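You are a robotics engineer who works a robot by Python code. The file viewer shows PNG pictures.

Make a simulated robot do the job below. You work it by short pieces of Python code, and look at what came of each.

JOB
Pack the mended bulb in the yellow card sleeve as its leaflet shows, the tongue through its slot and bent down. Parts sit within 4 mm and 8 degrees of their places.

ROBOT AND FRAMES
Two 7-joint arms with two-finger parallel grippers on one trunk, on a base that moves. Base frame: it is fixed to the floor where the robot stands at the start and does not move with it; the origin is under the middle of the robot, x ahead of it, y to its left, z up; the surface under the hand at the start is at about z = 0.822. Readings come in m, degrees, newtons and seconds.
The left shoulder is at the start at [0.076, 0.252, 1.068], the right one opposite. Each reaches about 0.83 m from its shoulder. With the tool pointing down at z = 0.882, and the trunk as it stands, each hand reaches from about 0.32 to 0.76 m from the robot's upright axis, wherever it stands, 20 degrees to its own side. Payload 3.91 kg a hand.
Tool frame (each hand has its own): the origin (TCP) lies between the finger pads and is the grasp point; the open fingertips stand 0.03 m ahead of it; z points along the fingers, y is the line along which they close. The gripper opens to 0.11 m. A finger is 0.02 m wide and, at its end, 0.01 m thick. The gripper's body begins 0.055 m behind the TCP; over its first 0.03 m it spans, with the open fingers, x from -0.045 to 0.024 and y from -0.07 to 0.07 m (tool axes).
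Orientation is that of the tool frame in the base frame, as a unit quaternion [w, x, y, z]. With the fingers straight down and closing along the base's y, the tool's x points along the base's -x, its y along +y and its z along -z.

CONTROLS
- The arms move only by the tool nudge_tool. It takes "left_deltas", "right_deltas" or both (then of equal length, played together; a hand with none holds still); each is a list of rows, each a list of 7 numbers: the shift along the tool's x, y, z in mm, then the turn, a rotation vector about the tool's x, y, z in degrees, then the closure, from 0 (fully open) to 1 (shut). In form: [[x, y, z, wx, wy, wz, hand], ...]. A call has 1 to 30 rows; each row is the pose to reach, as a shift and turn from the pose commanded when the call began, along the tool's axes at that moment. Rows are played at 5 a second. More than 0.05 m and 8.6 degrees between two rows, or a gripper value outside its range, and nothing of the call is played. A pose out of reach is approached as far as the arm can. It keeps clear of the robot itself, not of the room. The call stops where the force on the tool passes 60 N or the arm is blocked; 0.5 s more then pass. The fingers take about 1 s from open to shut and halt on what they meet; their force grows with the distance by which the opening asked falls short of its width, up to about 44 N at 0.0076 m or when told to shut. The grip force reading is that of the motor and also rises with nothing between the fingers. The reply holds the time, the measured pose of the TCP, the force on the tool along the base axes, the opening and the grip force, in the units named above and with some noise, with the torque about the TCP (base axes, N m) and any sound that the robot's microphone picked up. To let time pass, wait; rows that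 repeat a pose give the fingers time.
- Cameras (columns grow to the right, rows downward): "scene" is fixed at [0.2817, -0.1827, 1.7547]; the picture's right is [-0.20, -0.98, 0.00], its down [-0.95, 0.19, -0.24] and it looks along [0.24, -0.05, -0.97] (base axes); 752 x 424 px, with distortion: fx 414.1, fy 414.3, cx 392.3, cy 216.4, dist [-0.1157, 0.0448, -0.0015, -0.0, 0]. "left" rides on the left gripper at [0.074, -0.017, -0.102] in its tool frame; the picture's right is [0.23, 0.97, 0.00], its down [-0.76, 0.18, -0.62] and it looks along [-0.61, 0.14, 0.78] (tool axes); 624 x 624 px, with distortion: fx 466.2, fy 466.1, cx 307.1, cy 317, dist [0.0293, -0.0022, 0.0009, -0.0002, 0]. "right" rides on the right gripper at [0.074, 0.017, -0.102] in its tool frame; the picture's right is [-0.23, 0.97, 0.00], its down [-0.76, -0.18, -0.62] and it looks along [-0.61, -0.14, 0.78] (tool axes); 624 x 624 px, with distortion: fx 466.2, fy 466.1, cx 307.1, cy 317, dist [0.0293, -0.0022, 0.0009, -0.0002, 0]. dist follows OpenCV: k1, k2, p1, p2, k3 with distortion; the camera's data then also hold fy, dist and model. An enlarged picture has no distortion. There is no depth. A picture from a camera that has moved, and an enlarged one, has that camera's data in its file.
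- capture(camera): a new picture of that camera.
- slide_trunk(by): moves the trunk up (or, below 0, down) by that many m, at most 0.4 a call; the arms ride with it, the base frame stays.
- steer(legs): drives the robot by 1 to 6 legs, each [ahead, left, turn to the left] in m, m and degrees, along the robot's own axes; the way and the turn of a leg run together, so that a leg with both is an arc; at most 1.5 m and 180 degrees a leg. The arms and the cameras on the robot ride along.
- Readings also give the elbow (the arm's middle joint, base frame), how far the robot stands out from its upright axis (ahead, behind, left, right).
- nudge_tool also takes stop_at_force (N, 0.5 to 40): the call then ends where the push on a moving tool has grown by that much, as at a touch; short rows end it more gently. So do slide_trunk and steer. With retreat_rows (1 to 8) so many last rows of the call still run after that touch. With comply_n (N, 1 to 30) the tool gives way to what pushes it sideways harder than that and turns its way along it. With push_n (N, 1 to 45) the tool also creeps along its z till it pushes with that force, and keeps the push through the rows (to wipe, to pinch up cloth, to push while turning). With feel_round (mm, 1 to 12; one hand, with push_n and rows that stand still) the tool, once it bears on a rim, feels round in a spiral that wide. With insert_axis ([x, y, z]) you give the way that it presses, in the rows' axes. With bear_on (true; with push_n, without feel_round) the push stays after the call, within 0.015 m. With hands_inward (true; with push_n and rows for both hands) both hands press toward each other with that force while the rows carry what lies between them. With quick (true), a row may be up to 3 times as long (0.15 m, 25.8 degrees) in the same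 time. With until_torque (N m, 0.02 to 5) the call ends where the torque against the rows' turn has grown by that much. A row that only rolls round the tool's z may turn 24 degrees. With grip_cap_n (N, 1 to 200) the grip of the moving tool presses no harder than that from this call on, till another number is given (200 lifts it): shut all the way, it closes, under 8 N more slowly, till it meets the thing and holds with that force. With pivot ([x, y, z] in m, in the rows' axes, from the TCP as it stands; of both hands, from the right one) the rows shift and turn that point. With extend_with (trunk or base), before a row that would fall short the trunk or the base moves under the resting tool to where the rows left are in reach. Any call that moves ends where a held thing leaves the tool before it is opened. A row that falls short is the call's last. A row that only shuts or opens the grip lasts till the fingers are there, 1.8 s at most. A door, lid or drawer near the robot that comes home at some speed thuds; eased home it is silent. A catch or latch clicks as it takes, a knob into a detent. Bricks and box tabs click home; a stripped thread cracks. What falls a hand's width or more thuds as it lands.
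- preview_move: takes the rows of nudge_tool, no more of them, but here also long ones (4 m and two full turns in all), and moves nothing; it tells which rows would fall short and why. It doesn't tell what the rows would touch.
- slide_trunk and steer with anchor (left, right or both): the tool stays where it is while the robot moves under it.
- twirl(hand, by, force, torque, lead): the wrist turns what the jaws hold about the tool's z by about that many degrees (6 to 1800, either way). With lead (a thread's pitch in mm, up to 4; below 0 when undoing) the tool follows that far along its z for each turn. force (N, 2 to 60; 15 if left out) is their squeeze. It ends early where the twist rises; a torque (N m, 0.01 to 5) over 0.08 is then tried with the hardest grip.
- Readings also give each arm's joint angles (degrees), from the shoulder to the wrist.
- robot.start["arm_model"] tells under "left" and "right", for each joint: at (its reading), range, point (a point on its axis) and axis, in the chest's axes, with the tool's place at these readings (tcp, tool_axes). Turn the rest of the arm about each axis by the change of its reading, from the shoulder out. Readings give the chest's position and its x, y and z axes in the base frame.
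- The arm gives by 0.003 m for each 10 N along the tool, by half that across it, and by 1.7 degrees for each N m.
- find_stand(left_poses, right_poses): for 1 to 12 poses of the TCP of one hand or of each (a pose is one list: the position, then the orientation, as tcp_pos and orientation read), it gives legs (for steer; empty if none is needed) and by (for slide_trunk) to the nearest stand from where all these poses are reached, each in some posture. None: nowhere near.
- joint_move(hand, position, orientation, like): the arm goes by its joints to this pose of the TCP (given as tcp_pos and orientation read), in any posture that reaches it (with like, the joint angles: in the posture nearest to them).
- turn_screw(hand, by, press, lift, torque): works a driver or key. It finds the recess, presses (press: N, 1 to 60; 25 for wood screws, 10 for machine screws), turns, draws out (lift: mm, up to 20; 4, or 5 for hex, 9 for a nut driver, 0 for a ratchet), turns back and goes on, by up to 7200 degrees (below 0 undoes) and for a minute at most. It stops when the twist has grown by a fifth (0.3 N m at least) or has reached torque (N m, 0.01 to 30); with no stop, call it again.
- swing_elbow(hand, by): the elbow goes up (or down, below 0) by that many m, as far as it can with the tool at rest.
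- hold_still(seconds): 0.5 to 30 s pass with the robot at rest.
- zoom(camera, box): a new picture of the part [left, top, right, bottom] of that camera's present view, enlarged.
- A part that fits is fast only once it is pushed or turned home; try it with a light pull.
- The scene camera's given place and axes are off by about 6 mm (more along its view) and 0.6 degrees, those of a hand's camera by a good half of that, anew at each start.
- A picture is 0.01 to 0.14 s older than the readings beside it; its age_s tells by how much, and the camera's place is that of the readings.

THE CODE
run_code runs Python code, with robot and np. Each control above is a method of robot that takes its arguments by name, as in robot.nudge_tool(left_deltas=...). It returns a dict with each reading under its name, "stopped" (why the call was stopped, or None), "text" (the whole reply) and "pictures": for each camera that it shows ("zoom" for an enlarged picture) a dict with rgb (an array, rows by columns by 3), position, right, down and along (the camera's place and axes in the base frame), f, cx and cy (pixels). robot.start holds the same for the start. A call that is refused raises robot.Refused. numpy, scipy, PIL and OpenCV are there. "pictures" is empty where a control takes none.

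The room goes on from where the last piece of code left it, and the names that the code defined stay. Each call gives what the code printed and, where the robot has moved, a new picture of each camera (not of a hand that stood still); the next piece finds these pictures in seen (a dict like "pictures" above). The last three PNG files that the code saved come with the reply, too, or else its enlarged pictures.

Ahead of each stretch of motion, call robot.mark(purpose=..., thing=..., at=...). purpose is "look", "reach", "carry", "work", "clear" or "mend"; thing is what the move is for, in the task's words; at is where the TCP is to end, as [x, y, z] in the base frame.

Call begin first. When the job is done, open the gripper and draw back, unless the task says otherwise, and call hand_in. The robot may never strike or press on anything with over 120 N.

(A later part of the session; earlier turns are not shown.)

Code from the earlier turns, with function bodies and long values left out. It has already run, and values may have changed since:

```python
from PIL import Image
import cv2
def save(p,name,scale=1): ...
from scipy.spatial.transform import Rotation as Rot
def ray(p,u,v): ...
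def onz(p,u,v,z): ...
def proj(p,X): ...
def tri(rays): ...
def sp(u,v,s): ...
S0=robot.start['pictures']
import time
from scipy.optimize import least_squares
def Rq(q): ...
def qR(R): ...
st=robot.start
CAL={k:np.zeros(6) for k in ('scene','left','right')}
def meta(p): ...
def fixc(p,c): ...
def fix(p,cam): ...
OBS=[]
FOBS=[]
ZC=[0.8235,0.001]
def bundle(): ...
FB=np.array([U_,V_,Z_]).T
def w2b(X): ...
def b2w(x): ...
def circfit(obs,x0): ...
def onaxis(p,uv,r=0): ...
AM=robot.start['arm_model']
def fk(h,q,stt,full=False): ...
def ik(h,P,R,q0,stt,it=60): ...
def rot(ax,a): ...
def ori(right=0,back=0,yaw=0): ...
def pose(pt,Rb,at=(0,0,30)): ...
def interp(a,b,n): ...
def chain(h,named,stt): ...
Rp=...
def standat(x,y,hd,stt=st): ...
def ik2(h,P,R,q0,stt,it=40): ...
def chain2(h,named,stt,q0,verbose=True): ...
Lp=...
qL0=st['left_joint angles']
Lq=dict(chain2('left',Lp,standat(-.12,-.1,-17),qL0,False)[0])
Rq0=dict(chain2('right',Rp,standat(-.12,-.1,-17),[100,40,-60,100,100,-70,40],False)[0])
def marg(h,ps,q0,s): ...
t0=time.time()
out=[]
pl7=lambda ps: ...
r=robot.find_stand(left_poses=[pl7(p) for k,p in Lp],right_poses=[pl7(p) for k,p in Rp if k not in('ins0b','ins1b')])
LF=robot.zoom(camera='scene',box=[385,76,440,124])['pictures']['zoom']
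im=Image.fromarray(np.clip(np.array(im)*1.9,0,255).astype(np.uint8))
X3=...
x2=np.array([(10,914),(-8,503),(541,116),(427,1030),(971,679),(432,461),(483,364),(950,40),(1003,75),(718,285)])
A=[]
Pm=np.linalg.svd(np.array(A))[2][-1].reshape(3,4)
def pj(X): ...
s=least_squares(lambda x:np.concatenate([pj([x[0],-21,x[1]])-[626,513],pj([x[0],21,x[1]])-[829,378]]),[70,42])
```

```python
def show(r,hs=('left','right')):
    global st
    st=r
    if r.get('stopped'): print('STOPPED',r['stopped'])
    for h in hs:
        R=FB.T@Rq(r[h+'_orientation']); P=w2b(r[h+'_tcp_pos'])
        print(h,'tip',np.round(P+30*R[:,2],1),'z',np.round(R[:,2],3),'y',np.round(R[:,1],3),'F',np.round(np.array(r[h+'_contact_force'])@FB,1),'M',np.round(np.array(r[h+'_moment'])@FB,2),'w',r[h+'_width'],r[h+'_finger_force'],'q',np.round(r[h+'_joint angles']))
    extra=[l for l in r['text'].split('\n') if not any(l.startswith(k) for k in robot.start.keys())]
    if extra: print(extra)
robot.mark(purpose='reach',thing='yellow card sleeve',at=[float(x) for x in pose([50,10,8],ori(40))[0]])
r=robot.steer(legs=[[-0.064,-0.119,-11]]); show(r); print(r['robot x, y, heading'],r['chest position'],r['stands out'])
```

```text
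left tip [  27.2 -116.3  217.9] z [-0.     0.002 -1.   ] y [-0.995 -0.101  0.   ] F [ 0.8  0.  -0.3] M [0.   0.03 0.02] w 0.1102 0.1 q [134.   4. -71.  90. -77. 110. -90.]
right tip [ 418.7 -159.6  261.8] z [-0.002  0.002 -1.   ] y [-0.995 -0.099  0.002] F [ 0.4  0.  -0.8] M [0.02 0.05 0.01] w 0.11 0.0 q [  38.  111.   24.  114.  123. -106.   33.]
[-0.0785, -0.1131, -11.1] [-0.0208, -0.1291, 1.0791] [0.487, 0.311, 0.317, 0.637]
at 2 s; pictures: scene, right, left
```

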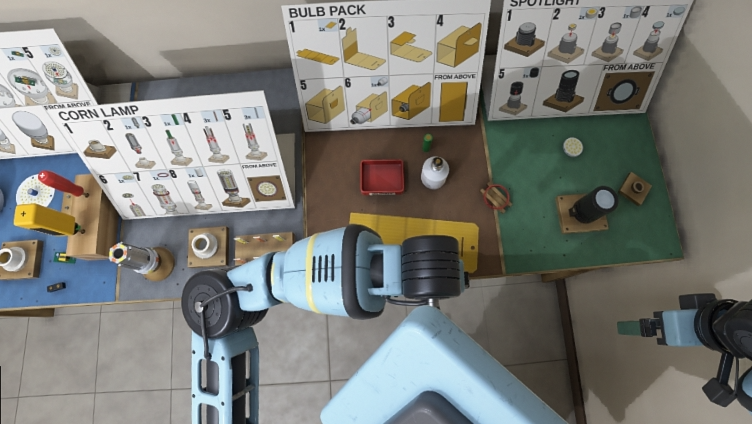

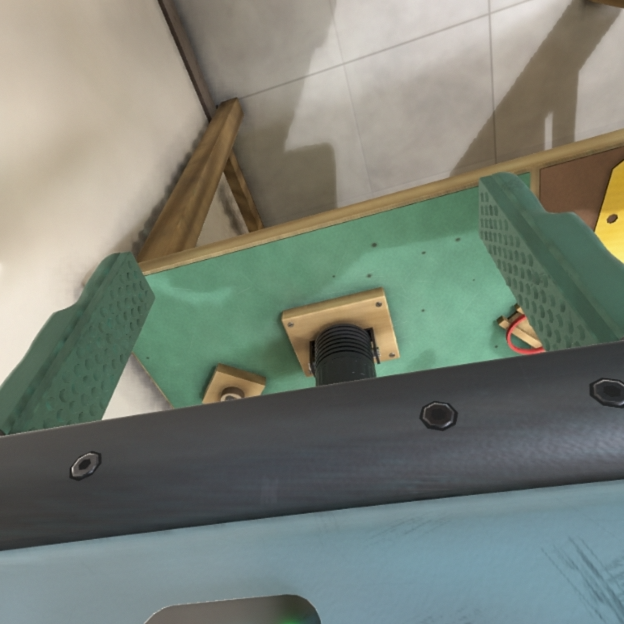

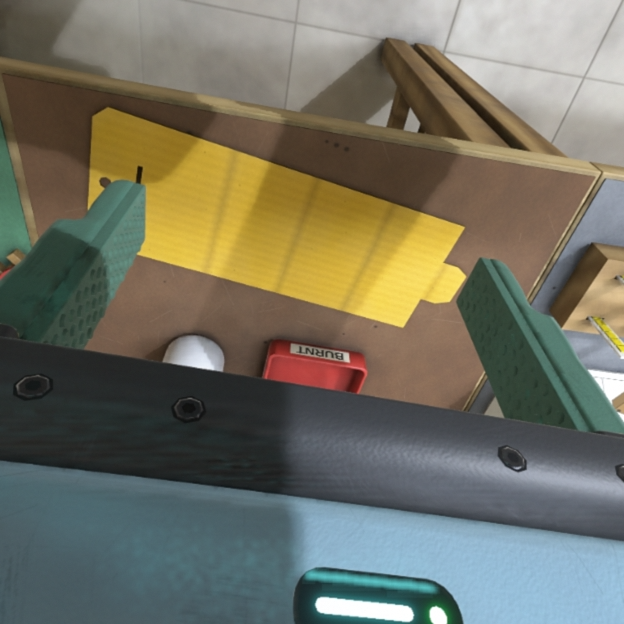

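```python
HW=57.6
def card(b=0,a=0,t=0,d=0,off=(0,0,0),yaw=0,c=0):
    "absolute angles: b of B, a of A, t of tongue (from flat), d of D. mid-plane points, blank frame"
    dl=lambda x:np.array([-np.cos(np.radians(x)),0,np.sin(np.radians(x))]); dr=lambda x:np.array([np.cos(np.radians(x)),0,np.sin(np.radians(x))])
    v=np.array([0,1.,0]); c2=np.array([0,0,.75]); c1=c2+65.6*dl(b); sh=c1+64.5*dl(a); tc=c1+68.2*dl(a); c3=c2+65.8*dr(c)
    P={}
    for s,n in((-1,'n'),(1,'f')):
        P['c2'+n]=c2+s*HW*v;P['c1'+n]=c1+s*HW*v;P['c3'+n]=c3+s*HW*v;P['A'+n]=sh+s*HW*v;P['root'+n]=sh+s*21*v;P['tc'+n]=tc+s*21*v
        P['t'+n]=tc+11.4*dl(t)+s*21*v;P['tip'+n]=tc+23.3*dl(t)+s*15*v
        P['D1'+n]=c3+91.8*dr(d)+s*HW*v;P['D2'+n]=c3+101.8*dr(d)+s*47.6*v;P['sl'+n]=c3+64*dr(d)+s*22.1*v;P['su'+n]=c3+67.6*dr(d)+s*22.1*v
    P['hole']=c3+89.7*dr(d)
    return {k:rot('z',yaw)@x+off for k,x in P.items()}
EDG=[(a+n,b+n) for n in 'nf' for a,b in [('c2','c1'),('c1','A'),('A','root'),('root','tc'),('tc','t'),('t','tip'),('c2','c3'),('c3','D1'),('D1','D2'),('sl','su')]]+[(a+'n',a+'f') for a in('c1','c2','c3','tc','tip','D2','sl','su')]
def over(p,cam,P=None,s=1.5,gain=1):
    im=np.clip(cv2.resize(np.array(p['rgb']),None,fx=s,fy=s,interpolation=cv2.INTER_CUBIC)*float(gain),0,255).astype(np.uint8); q=fix(p,cam)
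    if P:
        for a,b in EDG:
            x=[tuple(int(t) for t in np.clip(np.round(((proj(q,b2w(P[k]))+.5)*s-.5)*16),-1e6,1e6)) for k in(a,b)]; cv2.line(im,x[0],x[1],(0,60,255),1,cv2.LINE_AA,4)
    return im
def out(name,*ims):
    H=max(i.shape[0] for i in ims); Image.fromarray(np.hstack([np.pad(i,((0,H-i.shape[0]),(0,0),(0,0))) for i in ims])).save(name)
def zoomat(cam,X,half):
    p=robot.capture(camera=cam)['pictures'][cam]; c=proj(fix(p,cam),b2w(X)); H,Wd=p['rgb'].shape[:2]; hy=half*H/Wd
    c=[np.clip(c[0],half,Wd-half),np.clip(c[1],hy,H-hy)]
    return robot.zoom(camera=cam,box=[int(c[0]-half),int(c[1]-hy),int(c[0]+half),int(c[1]+hy)])['pictures']['zoom']
za=zoomat('left',[-120,0,0],75); zb_=zoomat('left',[130,-20,0],75)
out('o.png',over(za,'left',card(),1),over(zb_,'left',card(),1))
CMD={h:(np.array(st[h+'_tcp_pos']),Rq(st[h+'_orientation'])) for h in('left','right')}; GR={'left':0.,'right':0.}
def rows(h,ps,g,base=None):
    P0,R0_=base or CMD[h]; g=np.broadcast_to(g,len(ps))
    return [[*map(float,R0_.T@(P-P0)*1000),*map(float,np.degrees(Rot.from_matrix(R0_.T@R).as_rotvec())),float(x)] for (P,R),x in zip(ps,g)]
print(robot.preview_move(left_deltas=rows('left',[pose([-142,0,40],ori(0,0,90))]+[p for k,p in Lp],0))['text'])
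print(robot.preview_move(right_deltas=rows('right',[pose([70,10,40],ori(45)),dict(Rp)['holdC'],dict(Rp)['D0']],0))['text'])
```

```text
every row is in reach
every row is in reach
at 2 s; pictures: scene, o.png
```

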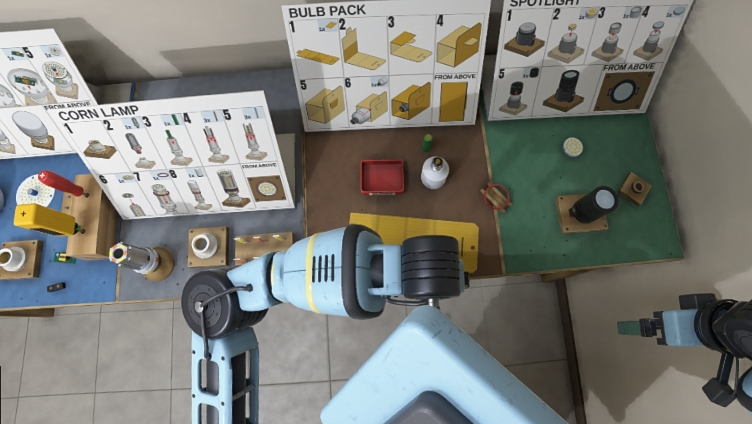

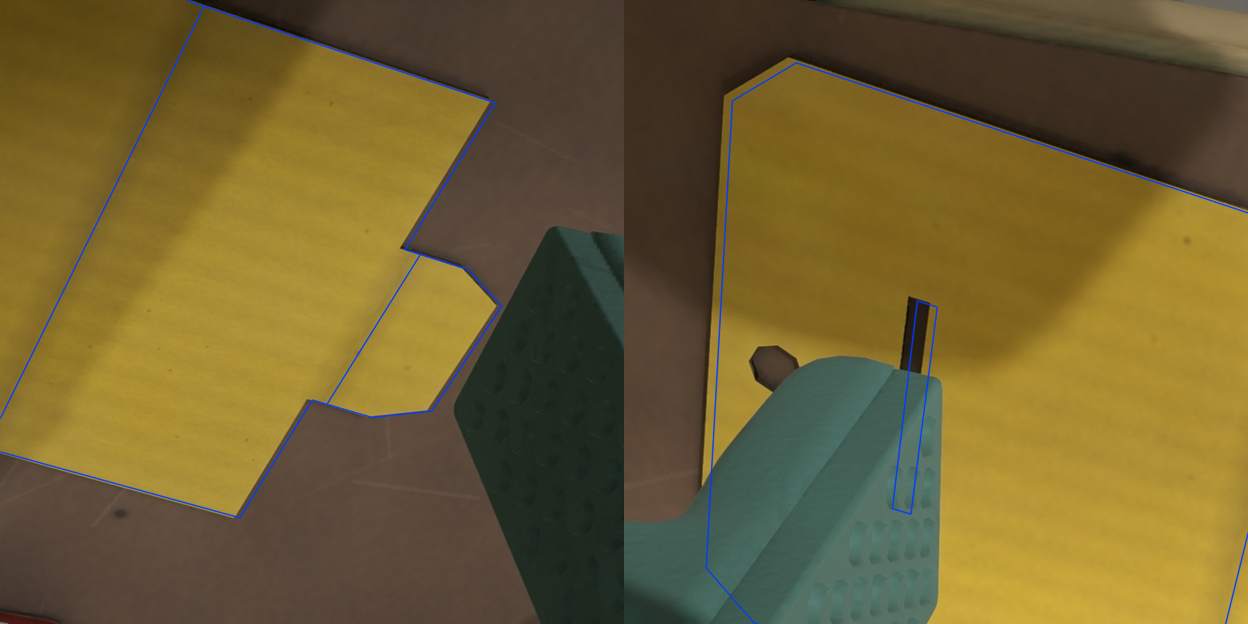

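```python
for k,uv in {'A_near':(490,101),'t_root_n':(400,248),'tip_n':(497,305),'tip_f':(428,411),'t_f':(370,417),'t_root_f':(308,400),'A_far':(236,517)}.items(): OBS.append(('left',meta(za),k,uv,1.5))
for k,uv in {'Dn1':(788-624,57),'Dn2':(724-624,95),'slot_nr':(908-624,296),'slot_nl':(930-624,302)}.items(): OBS.append(('left',meta(zb_),k,uv,1.5))
PW=bundle()
for k in ('A_near','A_far','t_root_n','Dn1','Dn2','Dfar2','slot_nl','c2n','c3n'): print(k,np.round(w2b(PW[k]),1))
D_=dict(Rp)
print(robot.preview_move(right_deltas=rows('right',[D_[k] for k in('holdC','D0','bulb')],0))['text'])
qa=chain2('right',Rp[:2],st,st['right_joint angles'])
qb=chain2('right',Rp,st,[100,40,-60,100,100,-70,40])
q0=np.array(st['right_joint angles']); pre=pose([55,-5,40],ori(40)); q1,e=ik2('right',*pre,qb[0]['holdC'],st); print(q1,e)
for t in np.linspace(0,1,7):
    f=fk('right',q0+(q1-q0)*t,st,True); print(np.round(w2b(f[0])),np.round(FB.T@f[1][:,2],2),np.round(f[2][3],2))
```

```text
scene [ 0.7113 -2.0618  2.6376] [0.2903 0.0598 0.4014]
left [-3.488  -1.3339 -5.5176] [-0.0462  0.0837 -0.2165]
right [1.5049 2.57   1.0312] [ 0.0514 -0.0956 -0.1417]
hw,tz,zc [0.0096 0.0297 0.8224] rms 0.4256195806834778 max 1.585448600569466
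A_near [-130.6  -57.4    0.4]
A_far [-130.9   58.2    0.4]
t_root_n [-130.8  -20.7    0.4]
Dn1 [158.2 -57.8   0.4]
Dn2 [168.1 -47.8   0.4]
Dfar2 [168.2  47.9   0.4]
slot_nl [130.3 -22.1   0.4]
c2n [  0.3 -57.5   0.4]
c3n [ 66.  -57.6   0.4]
right hand would fall short: row 3 (row 3: joint 2 at its end (1 is at the shoulder); short by 0.171 m and 2.0 degrees; no clear posture reaches the last pose from here; it does with the base 0.1 m ahead and 0.0 to the left; it does with the tool turned by [14.0, -27.0, 0.0] degrees about the base axes; with extend_with the robot looks for a place from which the rows are in reach)
right holdC [-51. 141.  67.  97. 123. -39.  44.] err 0.0 mg 6 elbow [ 0.18 -0.62  1.09] wrist [ 0.41 -0.43  1.  ]
right A0 [-41. 145.  79.  85. 107. -86.  71.] err 152.4 mg -150 elbow [ 0.19 -0.6   1.15] wrist [ 0.45 -0.44  1.16]
right holdC [ 96.  39. -66.  97.  93. -66.  55.] err 0.0 mg 47 elbow [ 0.16 -0.61  0.96] wrist [ 0.41 -0.43  1.  ]
right A0 [132.  15. -91.  78. 100. -94.  68.] err 0.0 mg 21 elbow [ 0.25 -0.5   1.13] wrist [ 0.47 -0.28  1.15]
right A1 [128.  24. -94.  86.  96. -89.  68.] err 0.0 mg 26 elbow [ 0.23 -0.55  1.1 ] wrist [ 0.45 -0.33  1.1 ]
right D0 [120.  38. -92.  98.  89. -84.  67.] err 0.0 mg 31 elbow [ 0.19 -0.61  1.06] wrist [ 0.41 -0.4   1.04]
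right D1 [117.  41. -79. 100.  98. -78.  64.] err 0.0 mg 37 elbow [ 0.17 -0.63  1.05] wrist [ 0.4  -0.42  1.1 ]
right D2 [130.  24. -93.  90.  98. -91.  72.] err 0.0 mg 24 elbow [ 0.23 -0.54  1.11] wrist [ 0.44 -0.31  1.12]
right wipe [127.  18. -94.  86.  95. -88.  73.] err 0.0 mg 27 elbow [ 0.25 -0.52  1.09] wrist [ 0.44 -0.28  1.08]
right bulb [127. -11. -90.   7.  91. -95.  24.] err 4.5 mg 1 elbow [ 0.28 -0.35  1.1 ] wrist [ 0.59 -0.35  1.13]
right ins0 [ 135.  -21. -103.    4.   77.  -98. -170.] err 647.7 mg -646 elbow [ 0.26 -0.29  1.13] wrist [ 0.56 -0.25  1.2 ]
right ins1 [  51.  -21.  -98.    4.   84.  -75. -170.] err 826.0 mg -824 elbow [ 0.07 -0.25  0.78] wrist [ 0.19 -0.17  0.51]
right ins0b [  -8.  -21.  -56.    4.  126.  -72. -170.] err 883.9 mg -882 elbow [-0.2  -0.2   0.83] wrist [-0.37 -0.06  0.61]
right ins1b [ 136.  -18.  -51.   12.  127. -112. -169.] err 702.0 mg -699 elbow [ 0.26 -0.31  1.17] wrist [ 0.55 -0.25  1.26]
[ 98.6293  41.0711 -65.1082 101.7597  94.4091 -67.1781  58.9118] 2.581012589047501e-13
[ 418. -159.  292.] [-0.  0. -1.] [-0.1  -0.68  1.2 ]
[ 437. -130.  237.] [-0.22  0.06 -0.97] [-0.11 -0.7   1.13]
[421. -93. 179.] [-0.4   0.1  -0.91] [-0.09 -0.71  1.07]
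[367. -52. 127.] [-0.53  0.1  -0.84] [-0.04 -0.71  1.01]
[283. -18.  92.] [-0.62  0.07 -0.78] [ 0.02 -0.69  0.98]
[180.  -1.  73.] [-0.66  0.03 -0.75] [ 0.09 -0.66  0.96]
[74. -5. 63.] [-0.64  0.   -0.77] [ 0.15 -0.62  0.97]
at 2 s; pictures: scene
```

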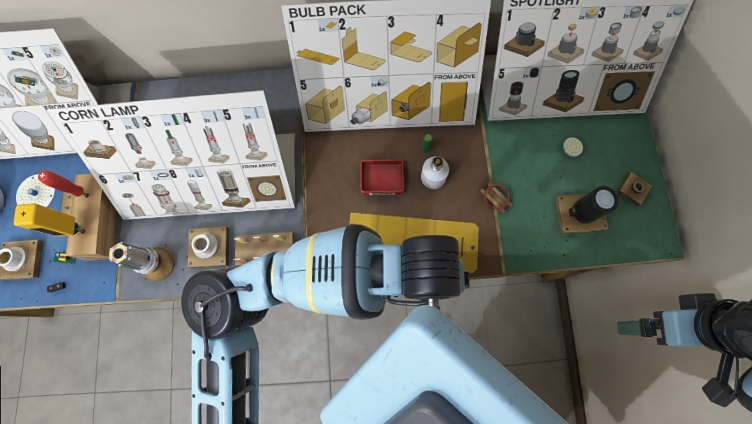

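```python
def ease(t): return .35*t+.65*(t*t*(3-2*t))
def bez(ps,t):
    ps=list(ps)
    while len(ps)>1: ps=[(a[0]+(b[0]-a[0])*t,Rot.from_rotvec(Rot.from_matrix(b[1]@a[1].T).as_rotvec()*t).as_matrix()@a[1]) for a,b in zip(ps,ps[1:])]
    return ps[0]
def steps(ps): return max(np.linalg.norm(b[0]-a[0])*1000 for a,b in zip(ps,ps[1:])),max(np.degrees(Rot.from_matrix(b[1]@a[1].T).magnitude()) for a,b in zip(ps,ps[1:]))
def path(h,ctrl,n=None,mm=40,deg=8,start=None):
    c=[start or CMD[h]]+list(ctrl)
    for k in ([n] if n else range(1,90)):
        ps=[bez(c,ease(t)) for t in np.linspace(0,1,k+1)]; a,b=steps(ps)
        if a<=mm and b<=deg: break
    return ps[1:]
gw=lambda w:float(np.clip(1-w/110,0,1))
def go(left=None,right=None,gl=None,gr=None,quiet=False,**kw):
    a={}
    for h,ps,g in(('left',left,gl),('right',right,gr)):
        if ps is not None: a[h+'_deltas']=rows(h,ps,GR[h] if g is None else g)
    r=robot.nudge_tool(**a,**kw)
    for h,ps in(('left',left),('right',right)):
        if ps is not None:
            GR[h]=a[h+'_deltas'][-1][6]
            CMD[h]=ps[-1] if not(r['stopped'] or 'push_n' in kw or 'comply_n' in kw) else (np.array(r[h+'_tcp_pos']),Rq(r[h+'_orientation']))
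    show(r)
    return r
def mark(purpose,thing,ps): robot.mark(purpose=purpose,thing=thing,at=[round(float(x),4) for x in ps[0]])
def tp(h,at=(0,0,30),s=None):
    s=s or st; return w2b(np.array(s[h+'_tcp_pos'])+Rq(s[h+'_orientation'])@np.array(at)/1000)
def tc(h,at=(0,0,30)): return w2b(CMD[h][0]+CMD[h][1]@np.array(at)/1000)
LP=(0,40,30); OL=ori(-1.6)
tgt=pose([-138,-36,12],OL,LP)
mark('reach','tongue end of the yellow card sleeve',tgt)
r=go(left=path('left',[pose([-140,-40,110],OL,LP),tgt]),gl=gw(80))
print(tp('left',LP))
pre=pose([105,-8,110],ori(40)); q1,e=ik2('right',*pre,qb[0]['holdC'],st)
mark('reach','floor panel of the yellow card sleeve',pose([48,-5,6],ori(40)))
r=robot.joint_move(hand='right',position=[*map(float,pre[0])],orientation=qR(pre[1]),like=[*map(float,q1)]); show(r); print(q1, r['chest position'])
```

```text
left tip [-100.6  -36.    11. ] z [ 0.031 -0.003 -1.   ] y [-1.    -0.003 -0.031] F [-0.   0.4 -0.5] M [ 0.01 -0.01 -0.03] w 0.0804 0.1 q [ 121.   25.  -91.   95.  -90.   87. -115.]
right tip [ 416.5 -159.   262.1] z [ 0.  0. -1.] y [-0.995 -0.099  0.   ] F [0.3 0.6 1.1] M [ 0.    0.   -0.03] w 0.11 0.1 q [  37.  111.   24.  114.  123. -106.   33.]
["left joints allow a turn about the tool's z of: [50.0, -280.0]"]
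[-140.5814  -36.0665    9.7805]
left tip [-99.6 -36.5  12.6] z [ 0.029 -0.004 -1.   ] y [-1.     0.005 -0.029] F [-0.4  0.2  0.6] M [-0.   -0.02  0.02] w 0.0804 0.1 q [ 121.   25.  -91.   95.  -90.   87. -116.]
right tip [106.3  -8.8 109.8] z [-0.643  0.004 -0.766] y [-0.766  0.     0.643] F [1.  0.5 0.4] M [ 0.01 -0.01  0.02] w 0.11 0.0 q [106.  49. -63. 104. 104. -72.  58.]
[104.9892  48.3144 -61.6194 104.3241 103.6254 -73.4047  57.9091] [-0.0194, -0.1279, 1.0783]
at 7 s; pictures: scene, right, left
```

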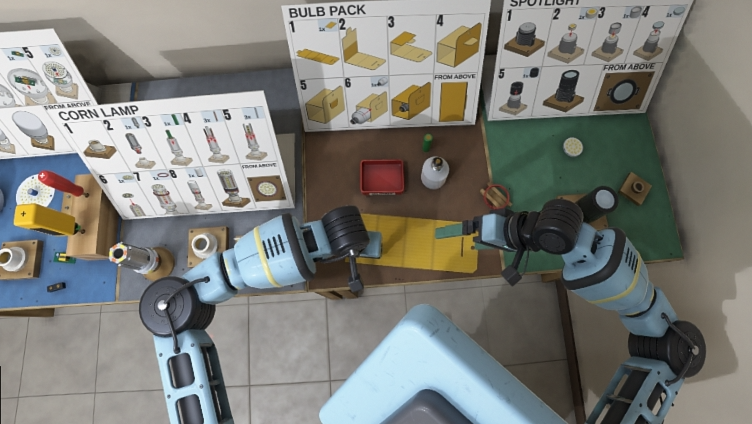

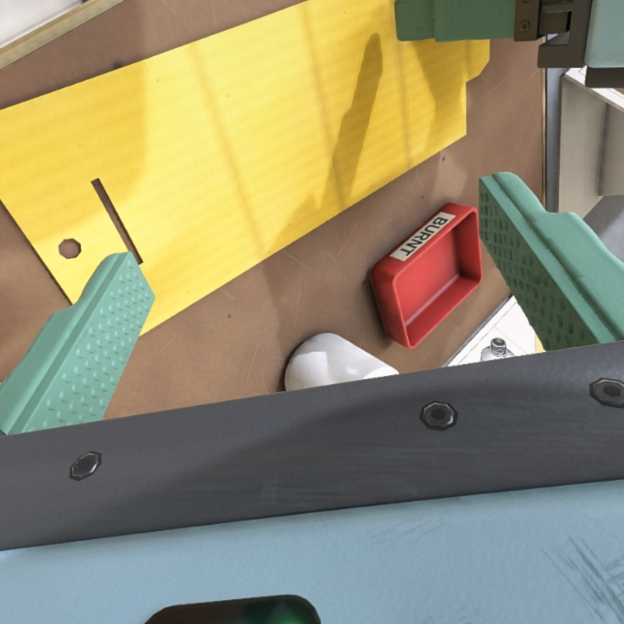

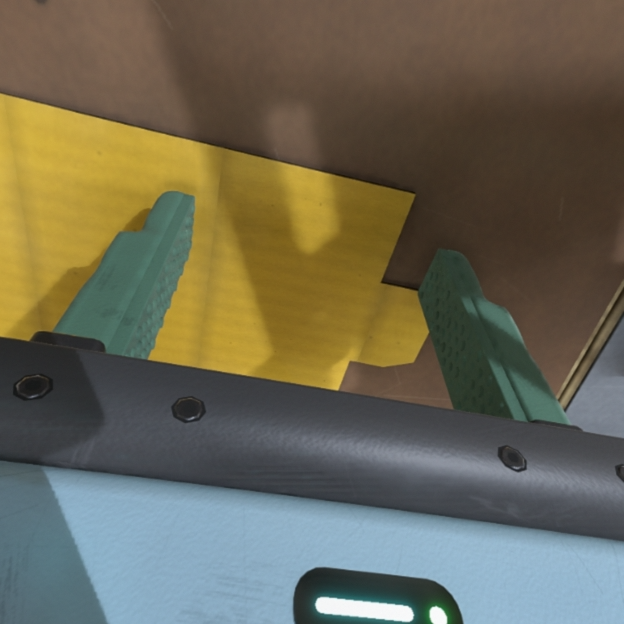

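```python
CMD['right']=pre
rs=[robot.capture(camera='left') for i in range(8)]
print([r['clock'] for r in rs]); print(np.array([tp('left',LP,r) for r in rs])); print(np.array([r['left_contact_force'] for r in rs]).T); print(np.array([r['pictures']['left']['position'] for r in rs]).T)
za=robot.zoom(camera='left',box=[310,170,520,380])['pictures']['zoom']; zb_=robot.zoom(camera='right',box=[0,130,210,340])['pictures']['zoom']
out('o.png',over(za,'left',card(),1),over(zb_,'right',card(),1))
zc_=robot.zoom(camera='right',box=[380,0,624,244])['pictures']['zoom']; out('o2.png',over(zc_,'right',card(),1.5))
```

```text
Traceback (most recent call last):
  File "code19", line 3, in <module>
    print([r['clock'] for r in rs]); print(np.array([tp('left',LP,r) for r in rs])); print(np.array([r['left_contact_force'] for r in rs]).T); print(np.array([r['pictures']['left']['position'] for r in rs]).T)
           ~^^^^^^^^^
KeyError: 'clock'
at 7 s; pictures: none, as the robot has not moved
```

```python
print(rs[0].keys(),rs[0]['text']); print(np.array([r['pictures']['left']['position'] for r in rs]).T)
za=robot.zoom(camera='left',box=[310,170,520,380])['pictures']['zoom']; zb_=robot.zoom(camera='right',box=[0,130,210,340])['pictures']['zoom']
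out('o.png',over(za,'left',card(),1),over(zb_,'right',card(),1))
zc_=robot.zoom(camera='right',box=[380,0,624,244])['pictures']['zoom']; out('o2.png',over(zc_,'right',card(),1.5))
print(za['position'],np.array(st['left_tcp_pos'])+Rq(st['left_orientation'])@[.074,-.017,-.102])
```

```text
dict_keys(['stopped', 'text', 'taken', 'pictures']) taken
[[ 0.3743  0.3743  0.3743  0.3743  0.3743  0.3743  0.3743  0.3743]
 [-0.1319 -0.1319 -0.1319 -0.1319 -0.1319 -0.1319 -0.1319 -0.1319]
 [ 0.9675  0.9675  0.9675  0.9675  0.9675  0.9675  0.9675  0.9675]]
[ 0.3743 -0.1319  0.9675] [ 0.3743 -0.1329  0.9673]
at 7 s; pictures: o.png, o2.png
```

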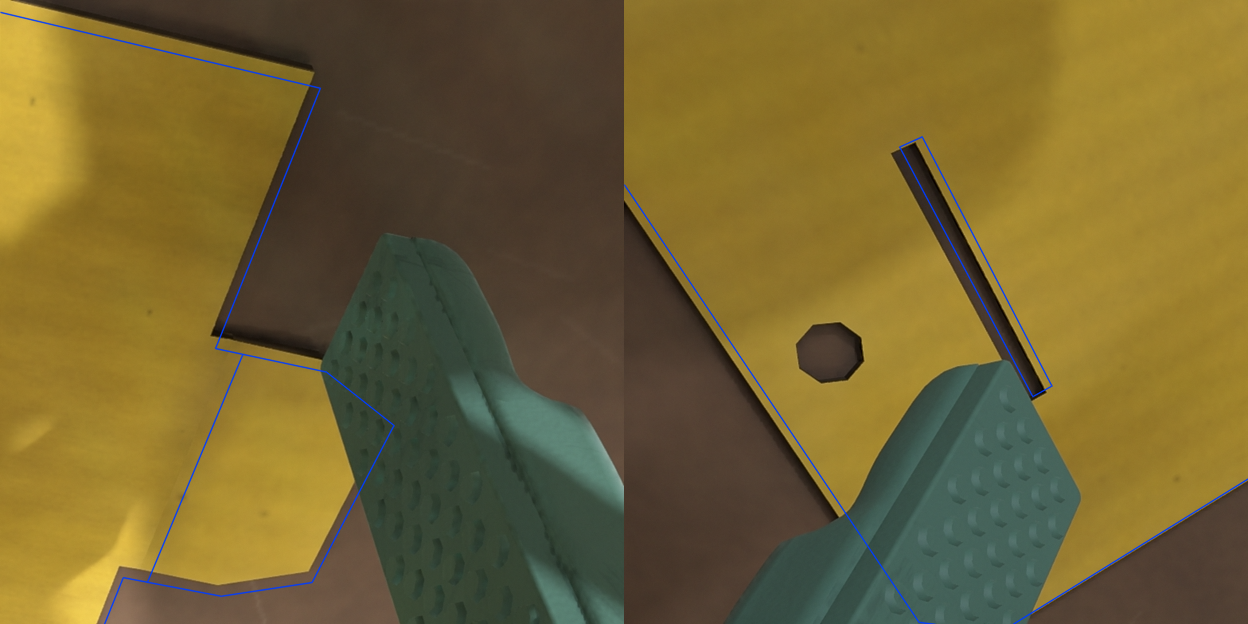

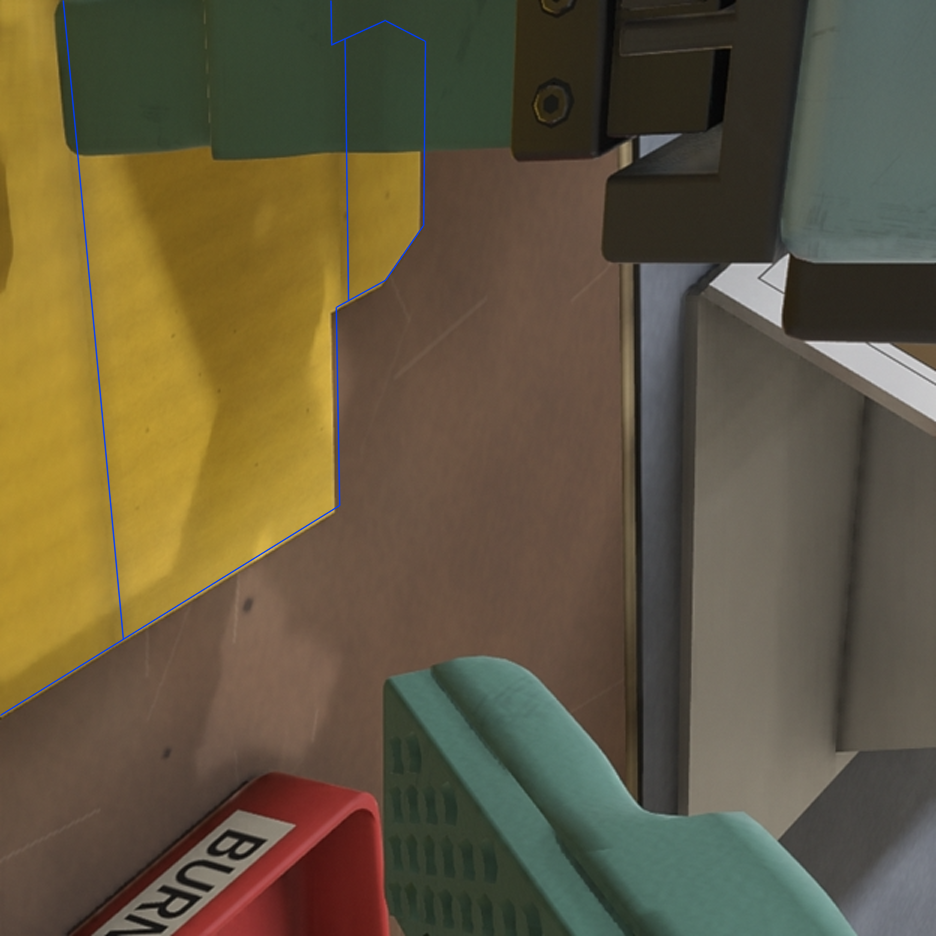

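```python
CT={}
for h,sg in(('left',-1),('right',1)):
    al=np.array([-.6067,-sg*.1416,.7822]); al/=np.linalg.norm(al); rt=np.array([-sg*.2274,.9738,0]); rt-=al*(rt@al); rt/=np.linalg.norm(rt)
    CT[h]=(np.array([.074,sg*.0173,-.102]),np.array([rt,np.cross(al,rt),al]).T)
def toolof(p,h):
    M=np.array([p['right'],p['down'],p['along']]).T; U,_,Vt=np.linalg.svd(M); R=U@Vt@CT[h][1].T
    return np.array(p['position'])-R@CT[h][0],R
for h in CT: print(toolof(S0[h],h))
for h,p in(('left',za),('right',zb_)):
    P,R=toolof(p,h); print(h,(P-CMD[h][0])@FB*1000,np.degrees(Rot.from_matrix(R@CMD[h][1].T).as_rotvec())@FB)
FOBS=[(h,m,*toolof(m,h),sx,y,uv) for h,m,_,_,sx,y,uv in FOBS]
for k,uv in {'A_near':(314,72),'t_root_n':(211,335),'tip_f':(309,571),'t_f':(216,585),'t_root_f':(119,566)}.items(): OBS.append(('left',meta(za),k,uv,1.2))
for k,uv in {'slot_nr':(891-624,153),'slot_nl':(915-624,142),'slot_fl':(1046-624,392)}.items(): OBS.append(('right',meta(zb_),k,uv,1.2))
for k,uv in {'A_far':(335,512),'t_root_f':(331,313),'tip_f':(420,232)}.items(): OBS.append(('right',meta(zc_),k,sp(*uv,1.5),1.2))
OLD={tuple(np.round(S0[c]['position'],4)) for c in S0}
def bundle():
    names=sorted({o[2] for o in OBS}); cams=list(CAL); key=lambda m:tuple(np.round(m['position'],4)); views=sorted({key(o[1]) for o in OBS}); nv=len(views)
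    x0=np.concatenate([np.concatenate([CAL[c] for c in cams]),[.0095,.03,ZC[0]],np.zeros(3+6*nv)]+[PW[n][:2] for n in names])
    def res(x):
        C={c:x[6*i:6*i+6] for i,c in enumerate(cams)}; hw,tz,zc=x[18:21]; od=x[21:24]; Vw=dict(zip(views,x[24:24+6*nv].reshape(-1,6))); P=dict(zip(names,x[24+6*nv:].reshape(-1,2))); r=[]
        for c in cams:
            s=1 if c=='scene' else .55
            r+=list(C[c][:3]/(np.array([.004,.004,.007])*s))+list(C[c][3:]/(np.radians(.45)*s))
        r+=[(hw-.01)/.001,(tz-.03)/.0004,(zc-ZC[0])/ZC[1],*(od/[.002,.002,.003])]
        for v in Vw.values(): r+=list(v/[.0004,.0004,.0004,.001,.001,.001])
        for c,m,n,uv,s in OBS:
            X=np.array([*P[n],zc])
            if key(m) in OLD: X=X+[od[0]-od[2]*X[1],od[1]+od[2]*X[0],0]
            r+=list((proj(fixc(m,C[c]+Vw[key(m)]),X)-uv)/s)
        for c,m,Pp,R,sx,y,uv in FOBS: r+=list((proj(fixc(m,C[c]),Pp+R@np.array([sx*hw,y,tz]))-uv)/3)
        return np.array(r)
    s=least_squares(res,x0,x_scale=.001); x=s.x
    for i,c in enumerate(cams): CAL[c]=x[6*i:6*i+6]; print(c,CAL[c][:3]*1000,np.degrees(CAL[c][3:]))
    print('hw,tz,zc',x[18:21],'odo',x[21:24]*1000,'rms',np.sqrt(np.mean(s.fun**2)),'max',np.abs(s.fun).max()); print(np.round(x[24:24+6*nv].reshape(-1,6)*1000,2))
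    P={n:np.array([*p,x[20]]) for n,p in zip(names,x[24+6*nv:].reshape(-1,2))}
    c0=CAL['scene'].copy()
    CAL['scene']=least_squares(lambda c:np.concatenate([(proj(fixc(m,c),P[n])-uv)/s for cm,m,n,uv,s in OBS if cm=='scene']+[(c-c0)/.003]),c0,x_scale=.001).x
    return P
PW=bundle()
for k in ('A_near','A_far','t_root_n','tip_f','Dn1','Dn2','Dfar2','slot_nl','slot_nr','c2n','c3n'): print(k,np.round(w2b(PW[k]),1))
```

```text
(array([ 0.4316, -0.0375,  1.0694]), array([[-1.    , -0.001 , -0.0003],
       [-0.001 ,  1.    ,  0.0013],
       [ 0.0003,  0.0013, -1.    ]]))
(array([ 0.3488, -0.4227,  1.1131]), array([[-1.,  0.,  0.],
       [ 0.,  1.,  0.],
       [-0.,  0., -1.]]))
left [-2.8713 -0.5815 -0.2626] [-0.1629 -0.0163 -0.3164]
right [-0.1033 -0.436  -0.869 ] [ 0.1669 -0.0514 -0.0204]
scene [ 0.0055 -2.3984  3.886 ] [0.2331 0.0686 0.4397]
left [-2.1066  0.6748 -5.2287] [ 0.212  -0.0957 -0.0892]
right [1.4234 0.7925 0.5133] [-0.1061  0.0465 -0.1254]
hw,tz,zc [0.0096 0.0299 0.8226] odo [-0.1887  0.2079  1.1392] rms 0.3673725758858574 max 1.381927918655985
[[-0.03 -0.22  0.09  0.63 -0.17 -0.18]
 [-0.    0.08  0.04 -0.21 -0.09  0.09]
 [ 0.   -0.02  0.01  0.07  0.02  0.12]
 [-0.11 -0.05 -0.06  0.15 -0.13 -0.  ]
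 [ 0.04 -0.1  -0.02  0.2   0.01  0.09]
 [ 0.09  0.44 -0.21 -0.73  0.28 -0.08]]
A_near [-130.6  -57.5    0.6]
A_far [-130.3   57.9    0.6]
t_root_n [-130.6  -20.8    0.6]
tip_f [-157.6   15.3    0.6]
Dn1 [158.  -58.5   0.6]
Dn2 [168.  -48.5   0.6]
Dfar2 [168.1  47.1   0.6]
slot_nl [130.2 -22.8   0.6]
slot_nr [134.  -22.8   0.6]
c2n [  0.2 -58.1   0.6]
c3n [ 66.  -58.2   0.6]
at 7 s; pictures: none, as the robot has not moved
```

```python
def act(h): return toolof(robot.capture(camera=h)['pictures'][h],h)
def ta(h,at=(0,0,30)): P,R=act(h); return w2b(P+R@np.array(at)/1000)
def sync(h): CMD[h]=act(h)
sync('left');sync('right')
tR=pose([43,-5,6],ori(40)); tL=pose([-133.5,-36,0.3],OL,LP)
mark('reach','floor panel of the yellow card sleeve',tR)
pr_=path('right',[pose([55,-5,85],ori(40)),pose([43,-5,25],ori(40)),tR],n=10)
r=go(left=path('left',[pose([-134,-36,4],OL,LP),tL],n=10),right=pr_,gr=gw(0.0))
print(ta('left',LP),ta('right'))
```

```text
left tip [-92.3 -33.4   0.4] z [ 0.022 -0.001 -1.   ] y [-1.    -0.005 -0.022] F [-1.3  0.4  2.3] M [0.01 0.16 0.02] w 0.0803 1.0 q [ 120.   23.  -92.   94.  -91.   86. -115.]
right tip [42.5 -5.5  7.7] z [-0.643  0.002 -0.766] y [-0.766 -0.004  0.643] F [0.3 0.5 2. ] M [0.02 0.05 0.03] w 0.0 34.0 q [ 98.  40. -70. 101.  93. -62.  58.]
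["left joints allow a turn about the tool's z of: [50.0, -290.0]", "right joints allow a turn about the tool's z of: [110.0, -230.0]"]
[-133.5144  -34.7411    0.0678] [41.2764 -6.6248  6.4926]
at 10 s; pictures: scene, right, left
```

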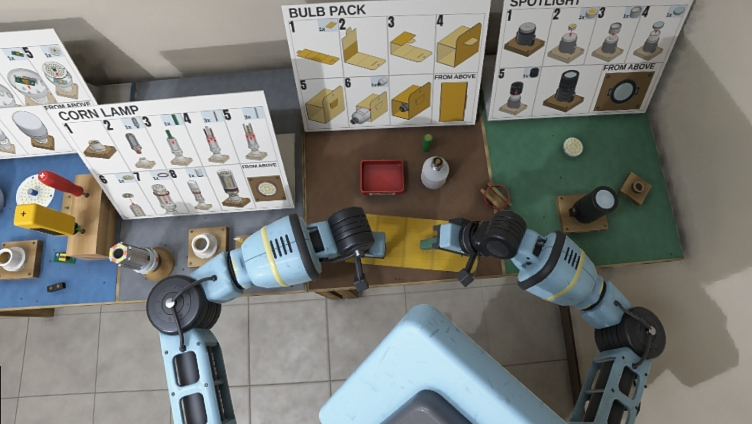

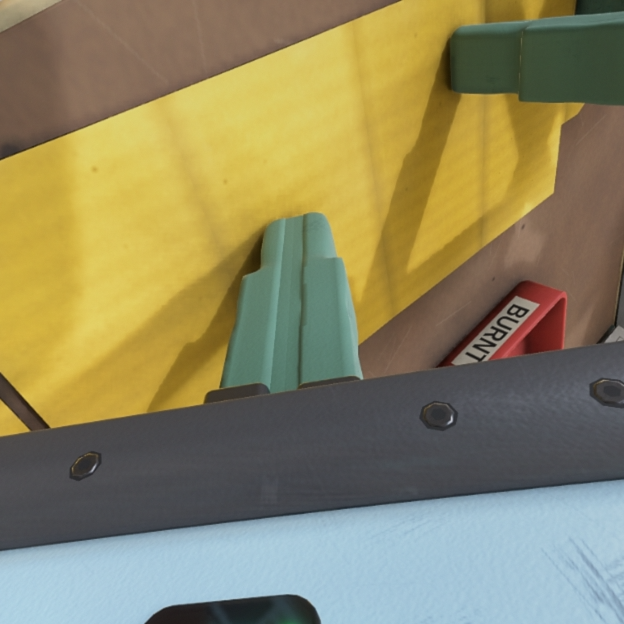

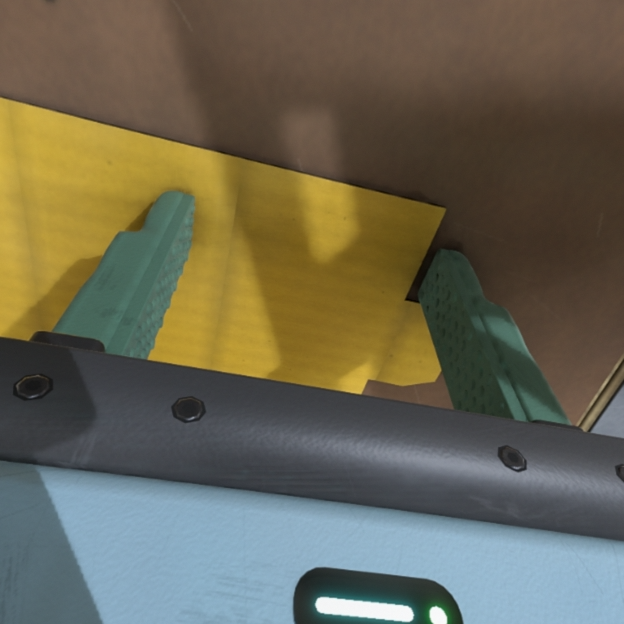

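```python
def shift(h,d,base=None):
    P,R=base or CMD[h]; return P+FB@np.array(d,float)/1000,R
def lin(h,d,n,hold=0): return [shift(h,np.array(d,float)*t) for t in list(np.linspace(0,1,n+1)[1:])+[1]*hold]
za=robot.zoom(camera='left',box=[380,195,490,315])['pictures']['zoom']
mark('work','hold down the floor panel of the sleeve',shift('right',[-1.2,0,-4.2]))
r=go(right=lin('right',[-1.2,0,-4.2],3),left=lin('left',[2.0,0,0.2],3))
print(ta('left',LP),ta('right'))
zb_=robot.zoom(camera='left',box=[380,195,490,315])['pictures']['zoom']
out('o.png',over(za,'left',None,1,1.6),over(zb_,'left',None,1,1.6))
```

```text
left tip [-90.6 -34.2   2.5] z [ 0.027 -0.002 -1.   ] y [-1.    -0.003 -0.027] F [-0.1 -1.1  2.8] M [-0.03  0.11  0.07] w 0.0797 0.2 q [ 120.   23.  -92.   94.  -91.   86. -115.]
right tip [42.3 -6.7  6.6] z [-0.647 -0.004 -0.763] y [-0.763 -0.001  0.647] F [3.2 0.  8.4] M [-0.    0.04  0.  ] w 0.0 33.5 q [ 98.  40. -70. 100.  93. -62.  58.]
["left joints allow a turn about the tool's z of: [50.0, -290.0]", "right joints allow a turn about the tool's z of: [110.0, -230.0]"]
[-129.9406  -35.4283    0.022 ] [41.1184 -6.9735  5.9761]
at 11 s; pictures: scene, o.png
```

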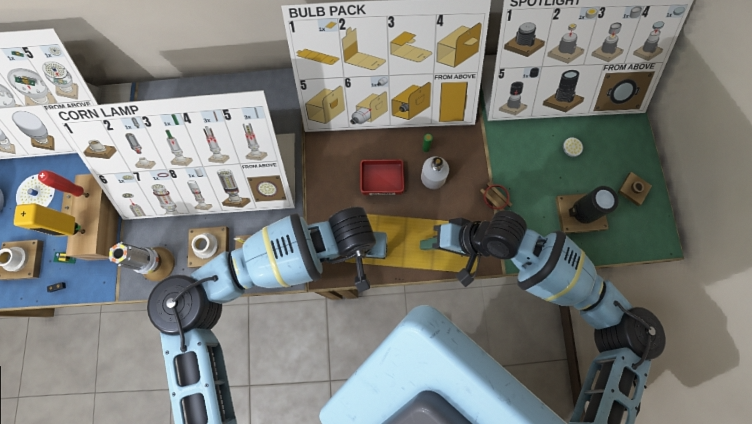

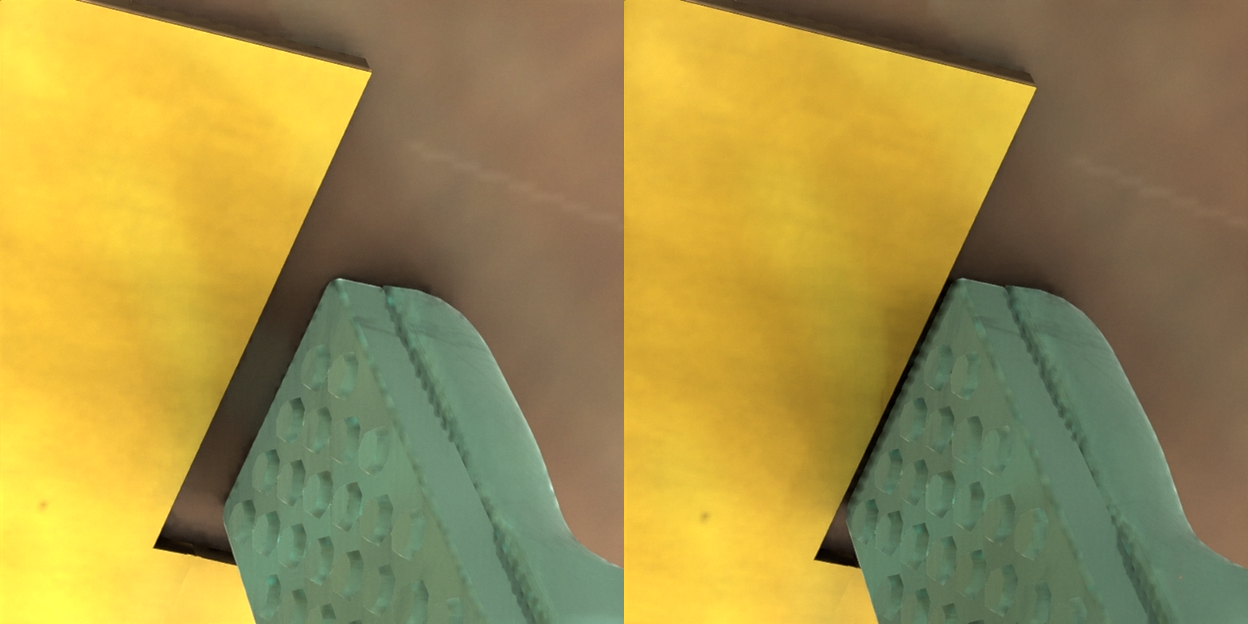

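```python
mark('work','fold up the side wall of the sleeve',pose([-90,-36,90],OL,LP))
r=go(right=lin('right',[0,0,-4.5],3),left=[shift('left',[x,0,0]) for x in(.6,1.5,2.8)])
print(ta('left',LP),tc('left',LP),ta('right'))
za=robot.zoom(camera='left',box=[380,195,490,315])['pictures']['zoom']
zb_=robot.zoom(camera='right',box=[380,0,624,244])['pictures']['zoom']
out('o.png',over(za,'left',None,1,1.6),over(zb_,'right',card(),1,1.3))
```

```text
left tip [-89.7 -34.7   1.7] z [ 0.024 -0.    -1.   ] y [-1.    -0.007 -0.024] F [-3.4  2.   1.9] M [ 0.07  0.22 -0.08] w 0.0804 1.8 q [ 120.   23.  -92.   93.  -91.   86. -115.]
right tip [42.1 -5.7  7.1] z [-0.65  -0.002 -0.76 ] y [-0.76  0.    0.65] F [ 3.1 -4.  13.6] M [-0.08  0.14  0.03] w 0.0 33.8 q [ 98.  40. -70. 100.  94. -62.  57.]
["left joints allow a turn about the tool's z of: [50.0, -290.0]", "right joints allow a turn about the tool's z of: [110.0, -230.0]"]
[-129.8603  -35.4571    1.4804] [-128.7  -36.     0.5] [41.9185 -6.335   6.0716]
at 11 s; pictures: scene, o.png
```

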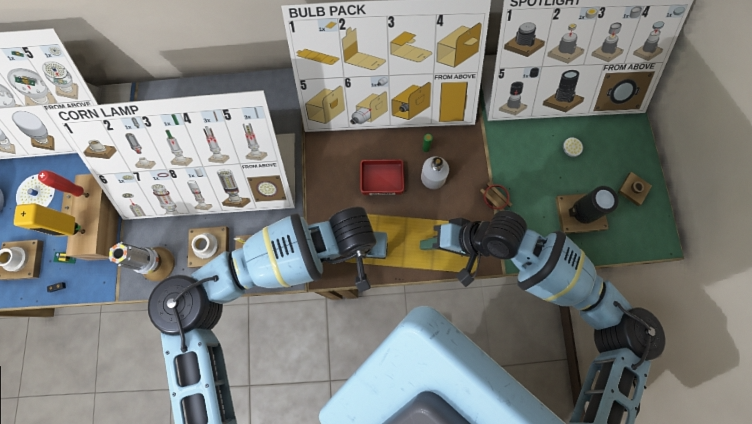

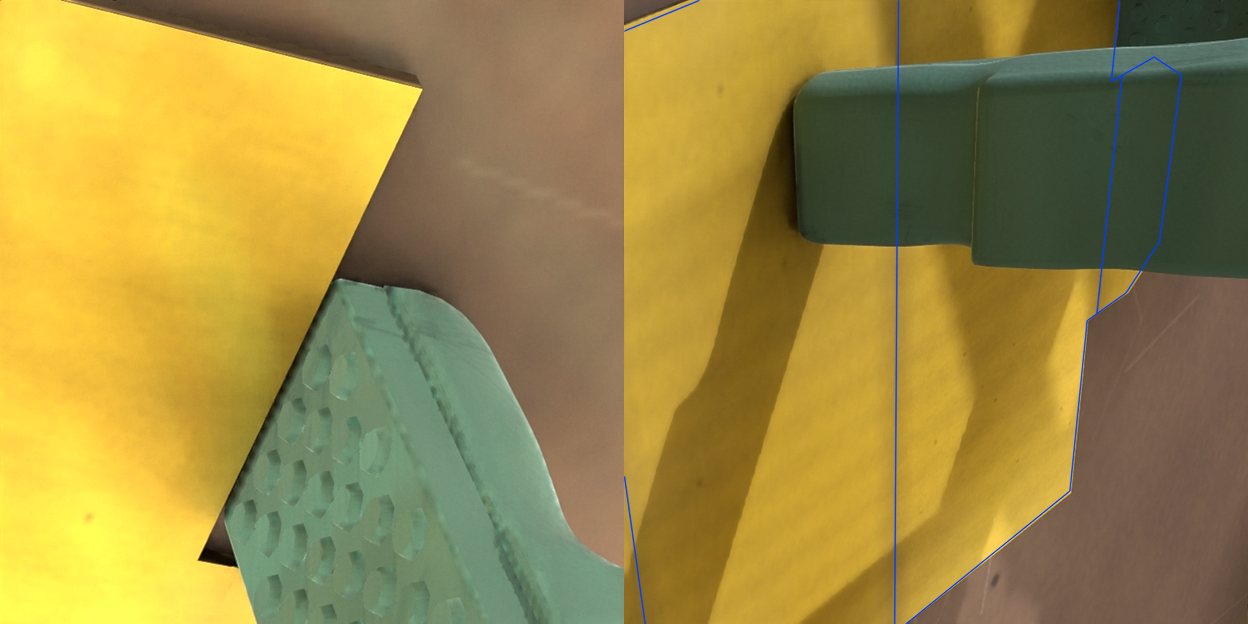

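```python
def arcA(psi,rad): return [-rad*np.cos(np.radians(psi)),-36,.5+rad*np.sin(np.radians(psi))]
ps=[pose(arcA(a,r_),OL,LP) for a,r_ in[(.1,127.6),(.8,127.1),(2.5,126.8),(5.5,126.5),(10,126.2),(15,126),(19,126),(21,126)]]
r=go(left=ps)
za=robot.zoom(camera='left',box=[380,195,490,315])['pictures']['zoom']
zb_=robot.capture(camera='right')['pictures']['right']
out('o.png',over(za,'left',None,1,1.3),over(zb_,'right',card(10,32,32),1,1.))
```

```text
left tip [-76.  -33.1  45. ] z [ 0.028  0.002 -1.   ] y [-1.    -0.004 -0.028] F [-0.4  0.3  0. ] M [-0.   -0.03  0.02] w 0.0801 0.0 q [ 124.   21.  -89.   92.  -88.   90. -114.]
right tip [42.2 -5.4  7.1] z [-0.652 -0.004 -0.758] y [-0.758 -0.003  0.652] F [ 1.7 -3.5 13.7] M [-0.06  0.11  0.02] w 0.0 34.3 q [ 98.  40. -70. 100.  94. -62.  57.]
["left joints allow a turn about the tool's z of: [50.0, -280.0]"]
at 14 s; pictures: scene, left, o.png
```

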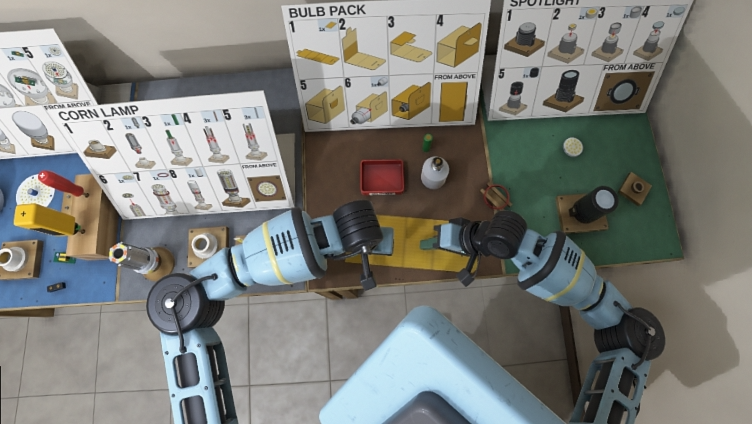

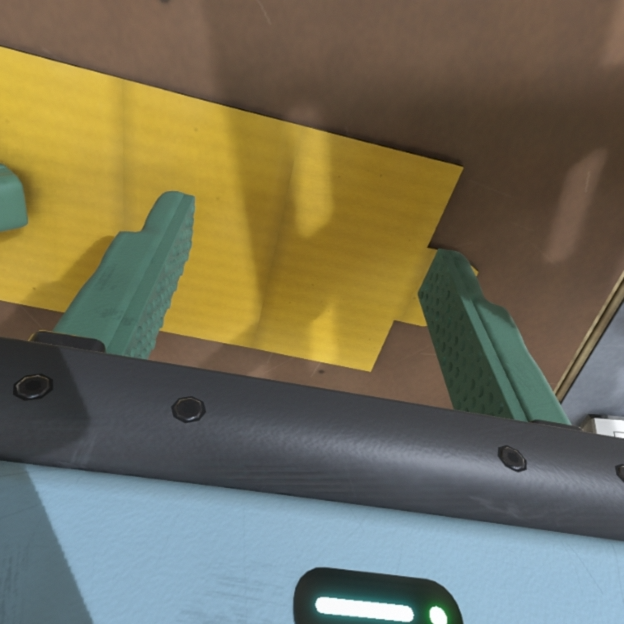

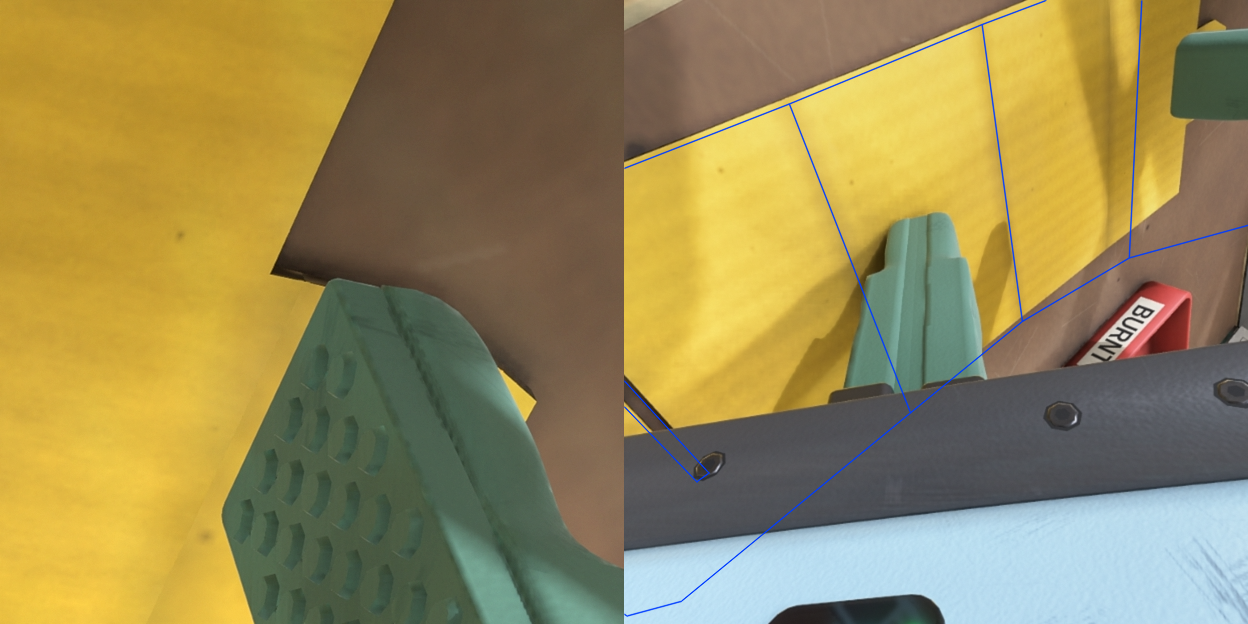

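```python
zb_=robot.zoom(camera='right',box=[380,0,624,244])['pictures']['zoom']
za=robot.zoom(camera='left',box=[380,110,484,214])['pictures']['zoom']
out('o.png',over(za,'left',None,1,1.8),over(zb_,'right',card(),1,1.3))
za=robot.zoom(camera='left',box=[250,70,354,174])['pictures']['zoom']
zc_=robot.zoom(camera='left',box=[70,30,174,134])['pictures']['zoom']
out('o2.png',over(zc_,'left',None,1,1.8),over(za,'left',None,1,1.8))
```

```text
at 14 s; pictures: o.png, o2.png
```

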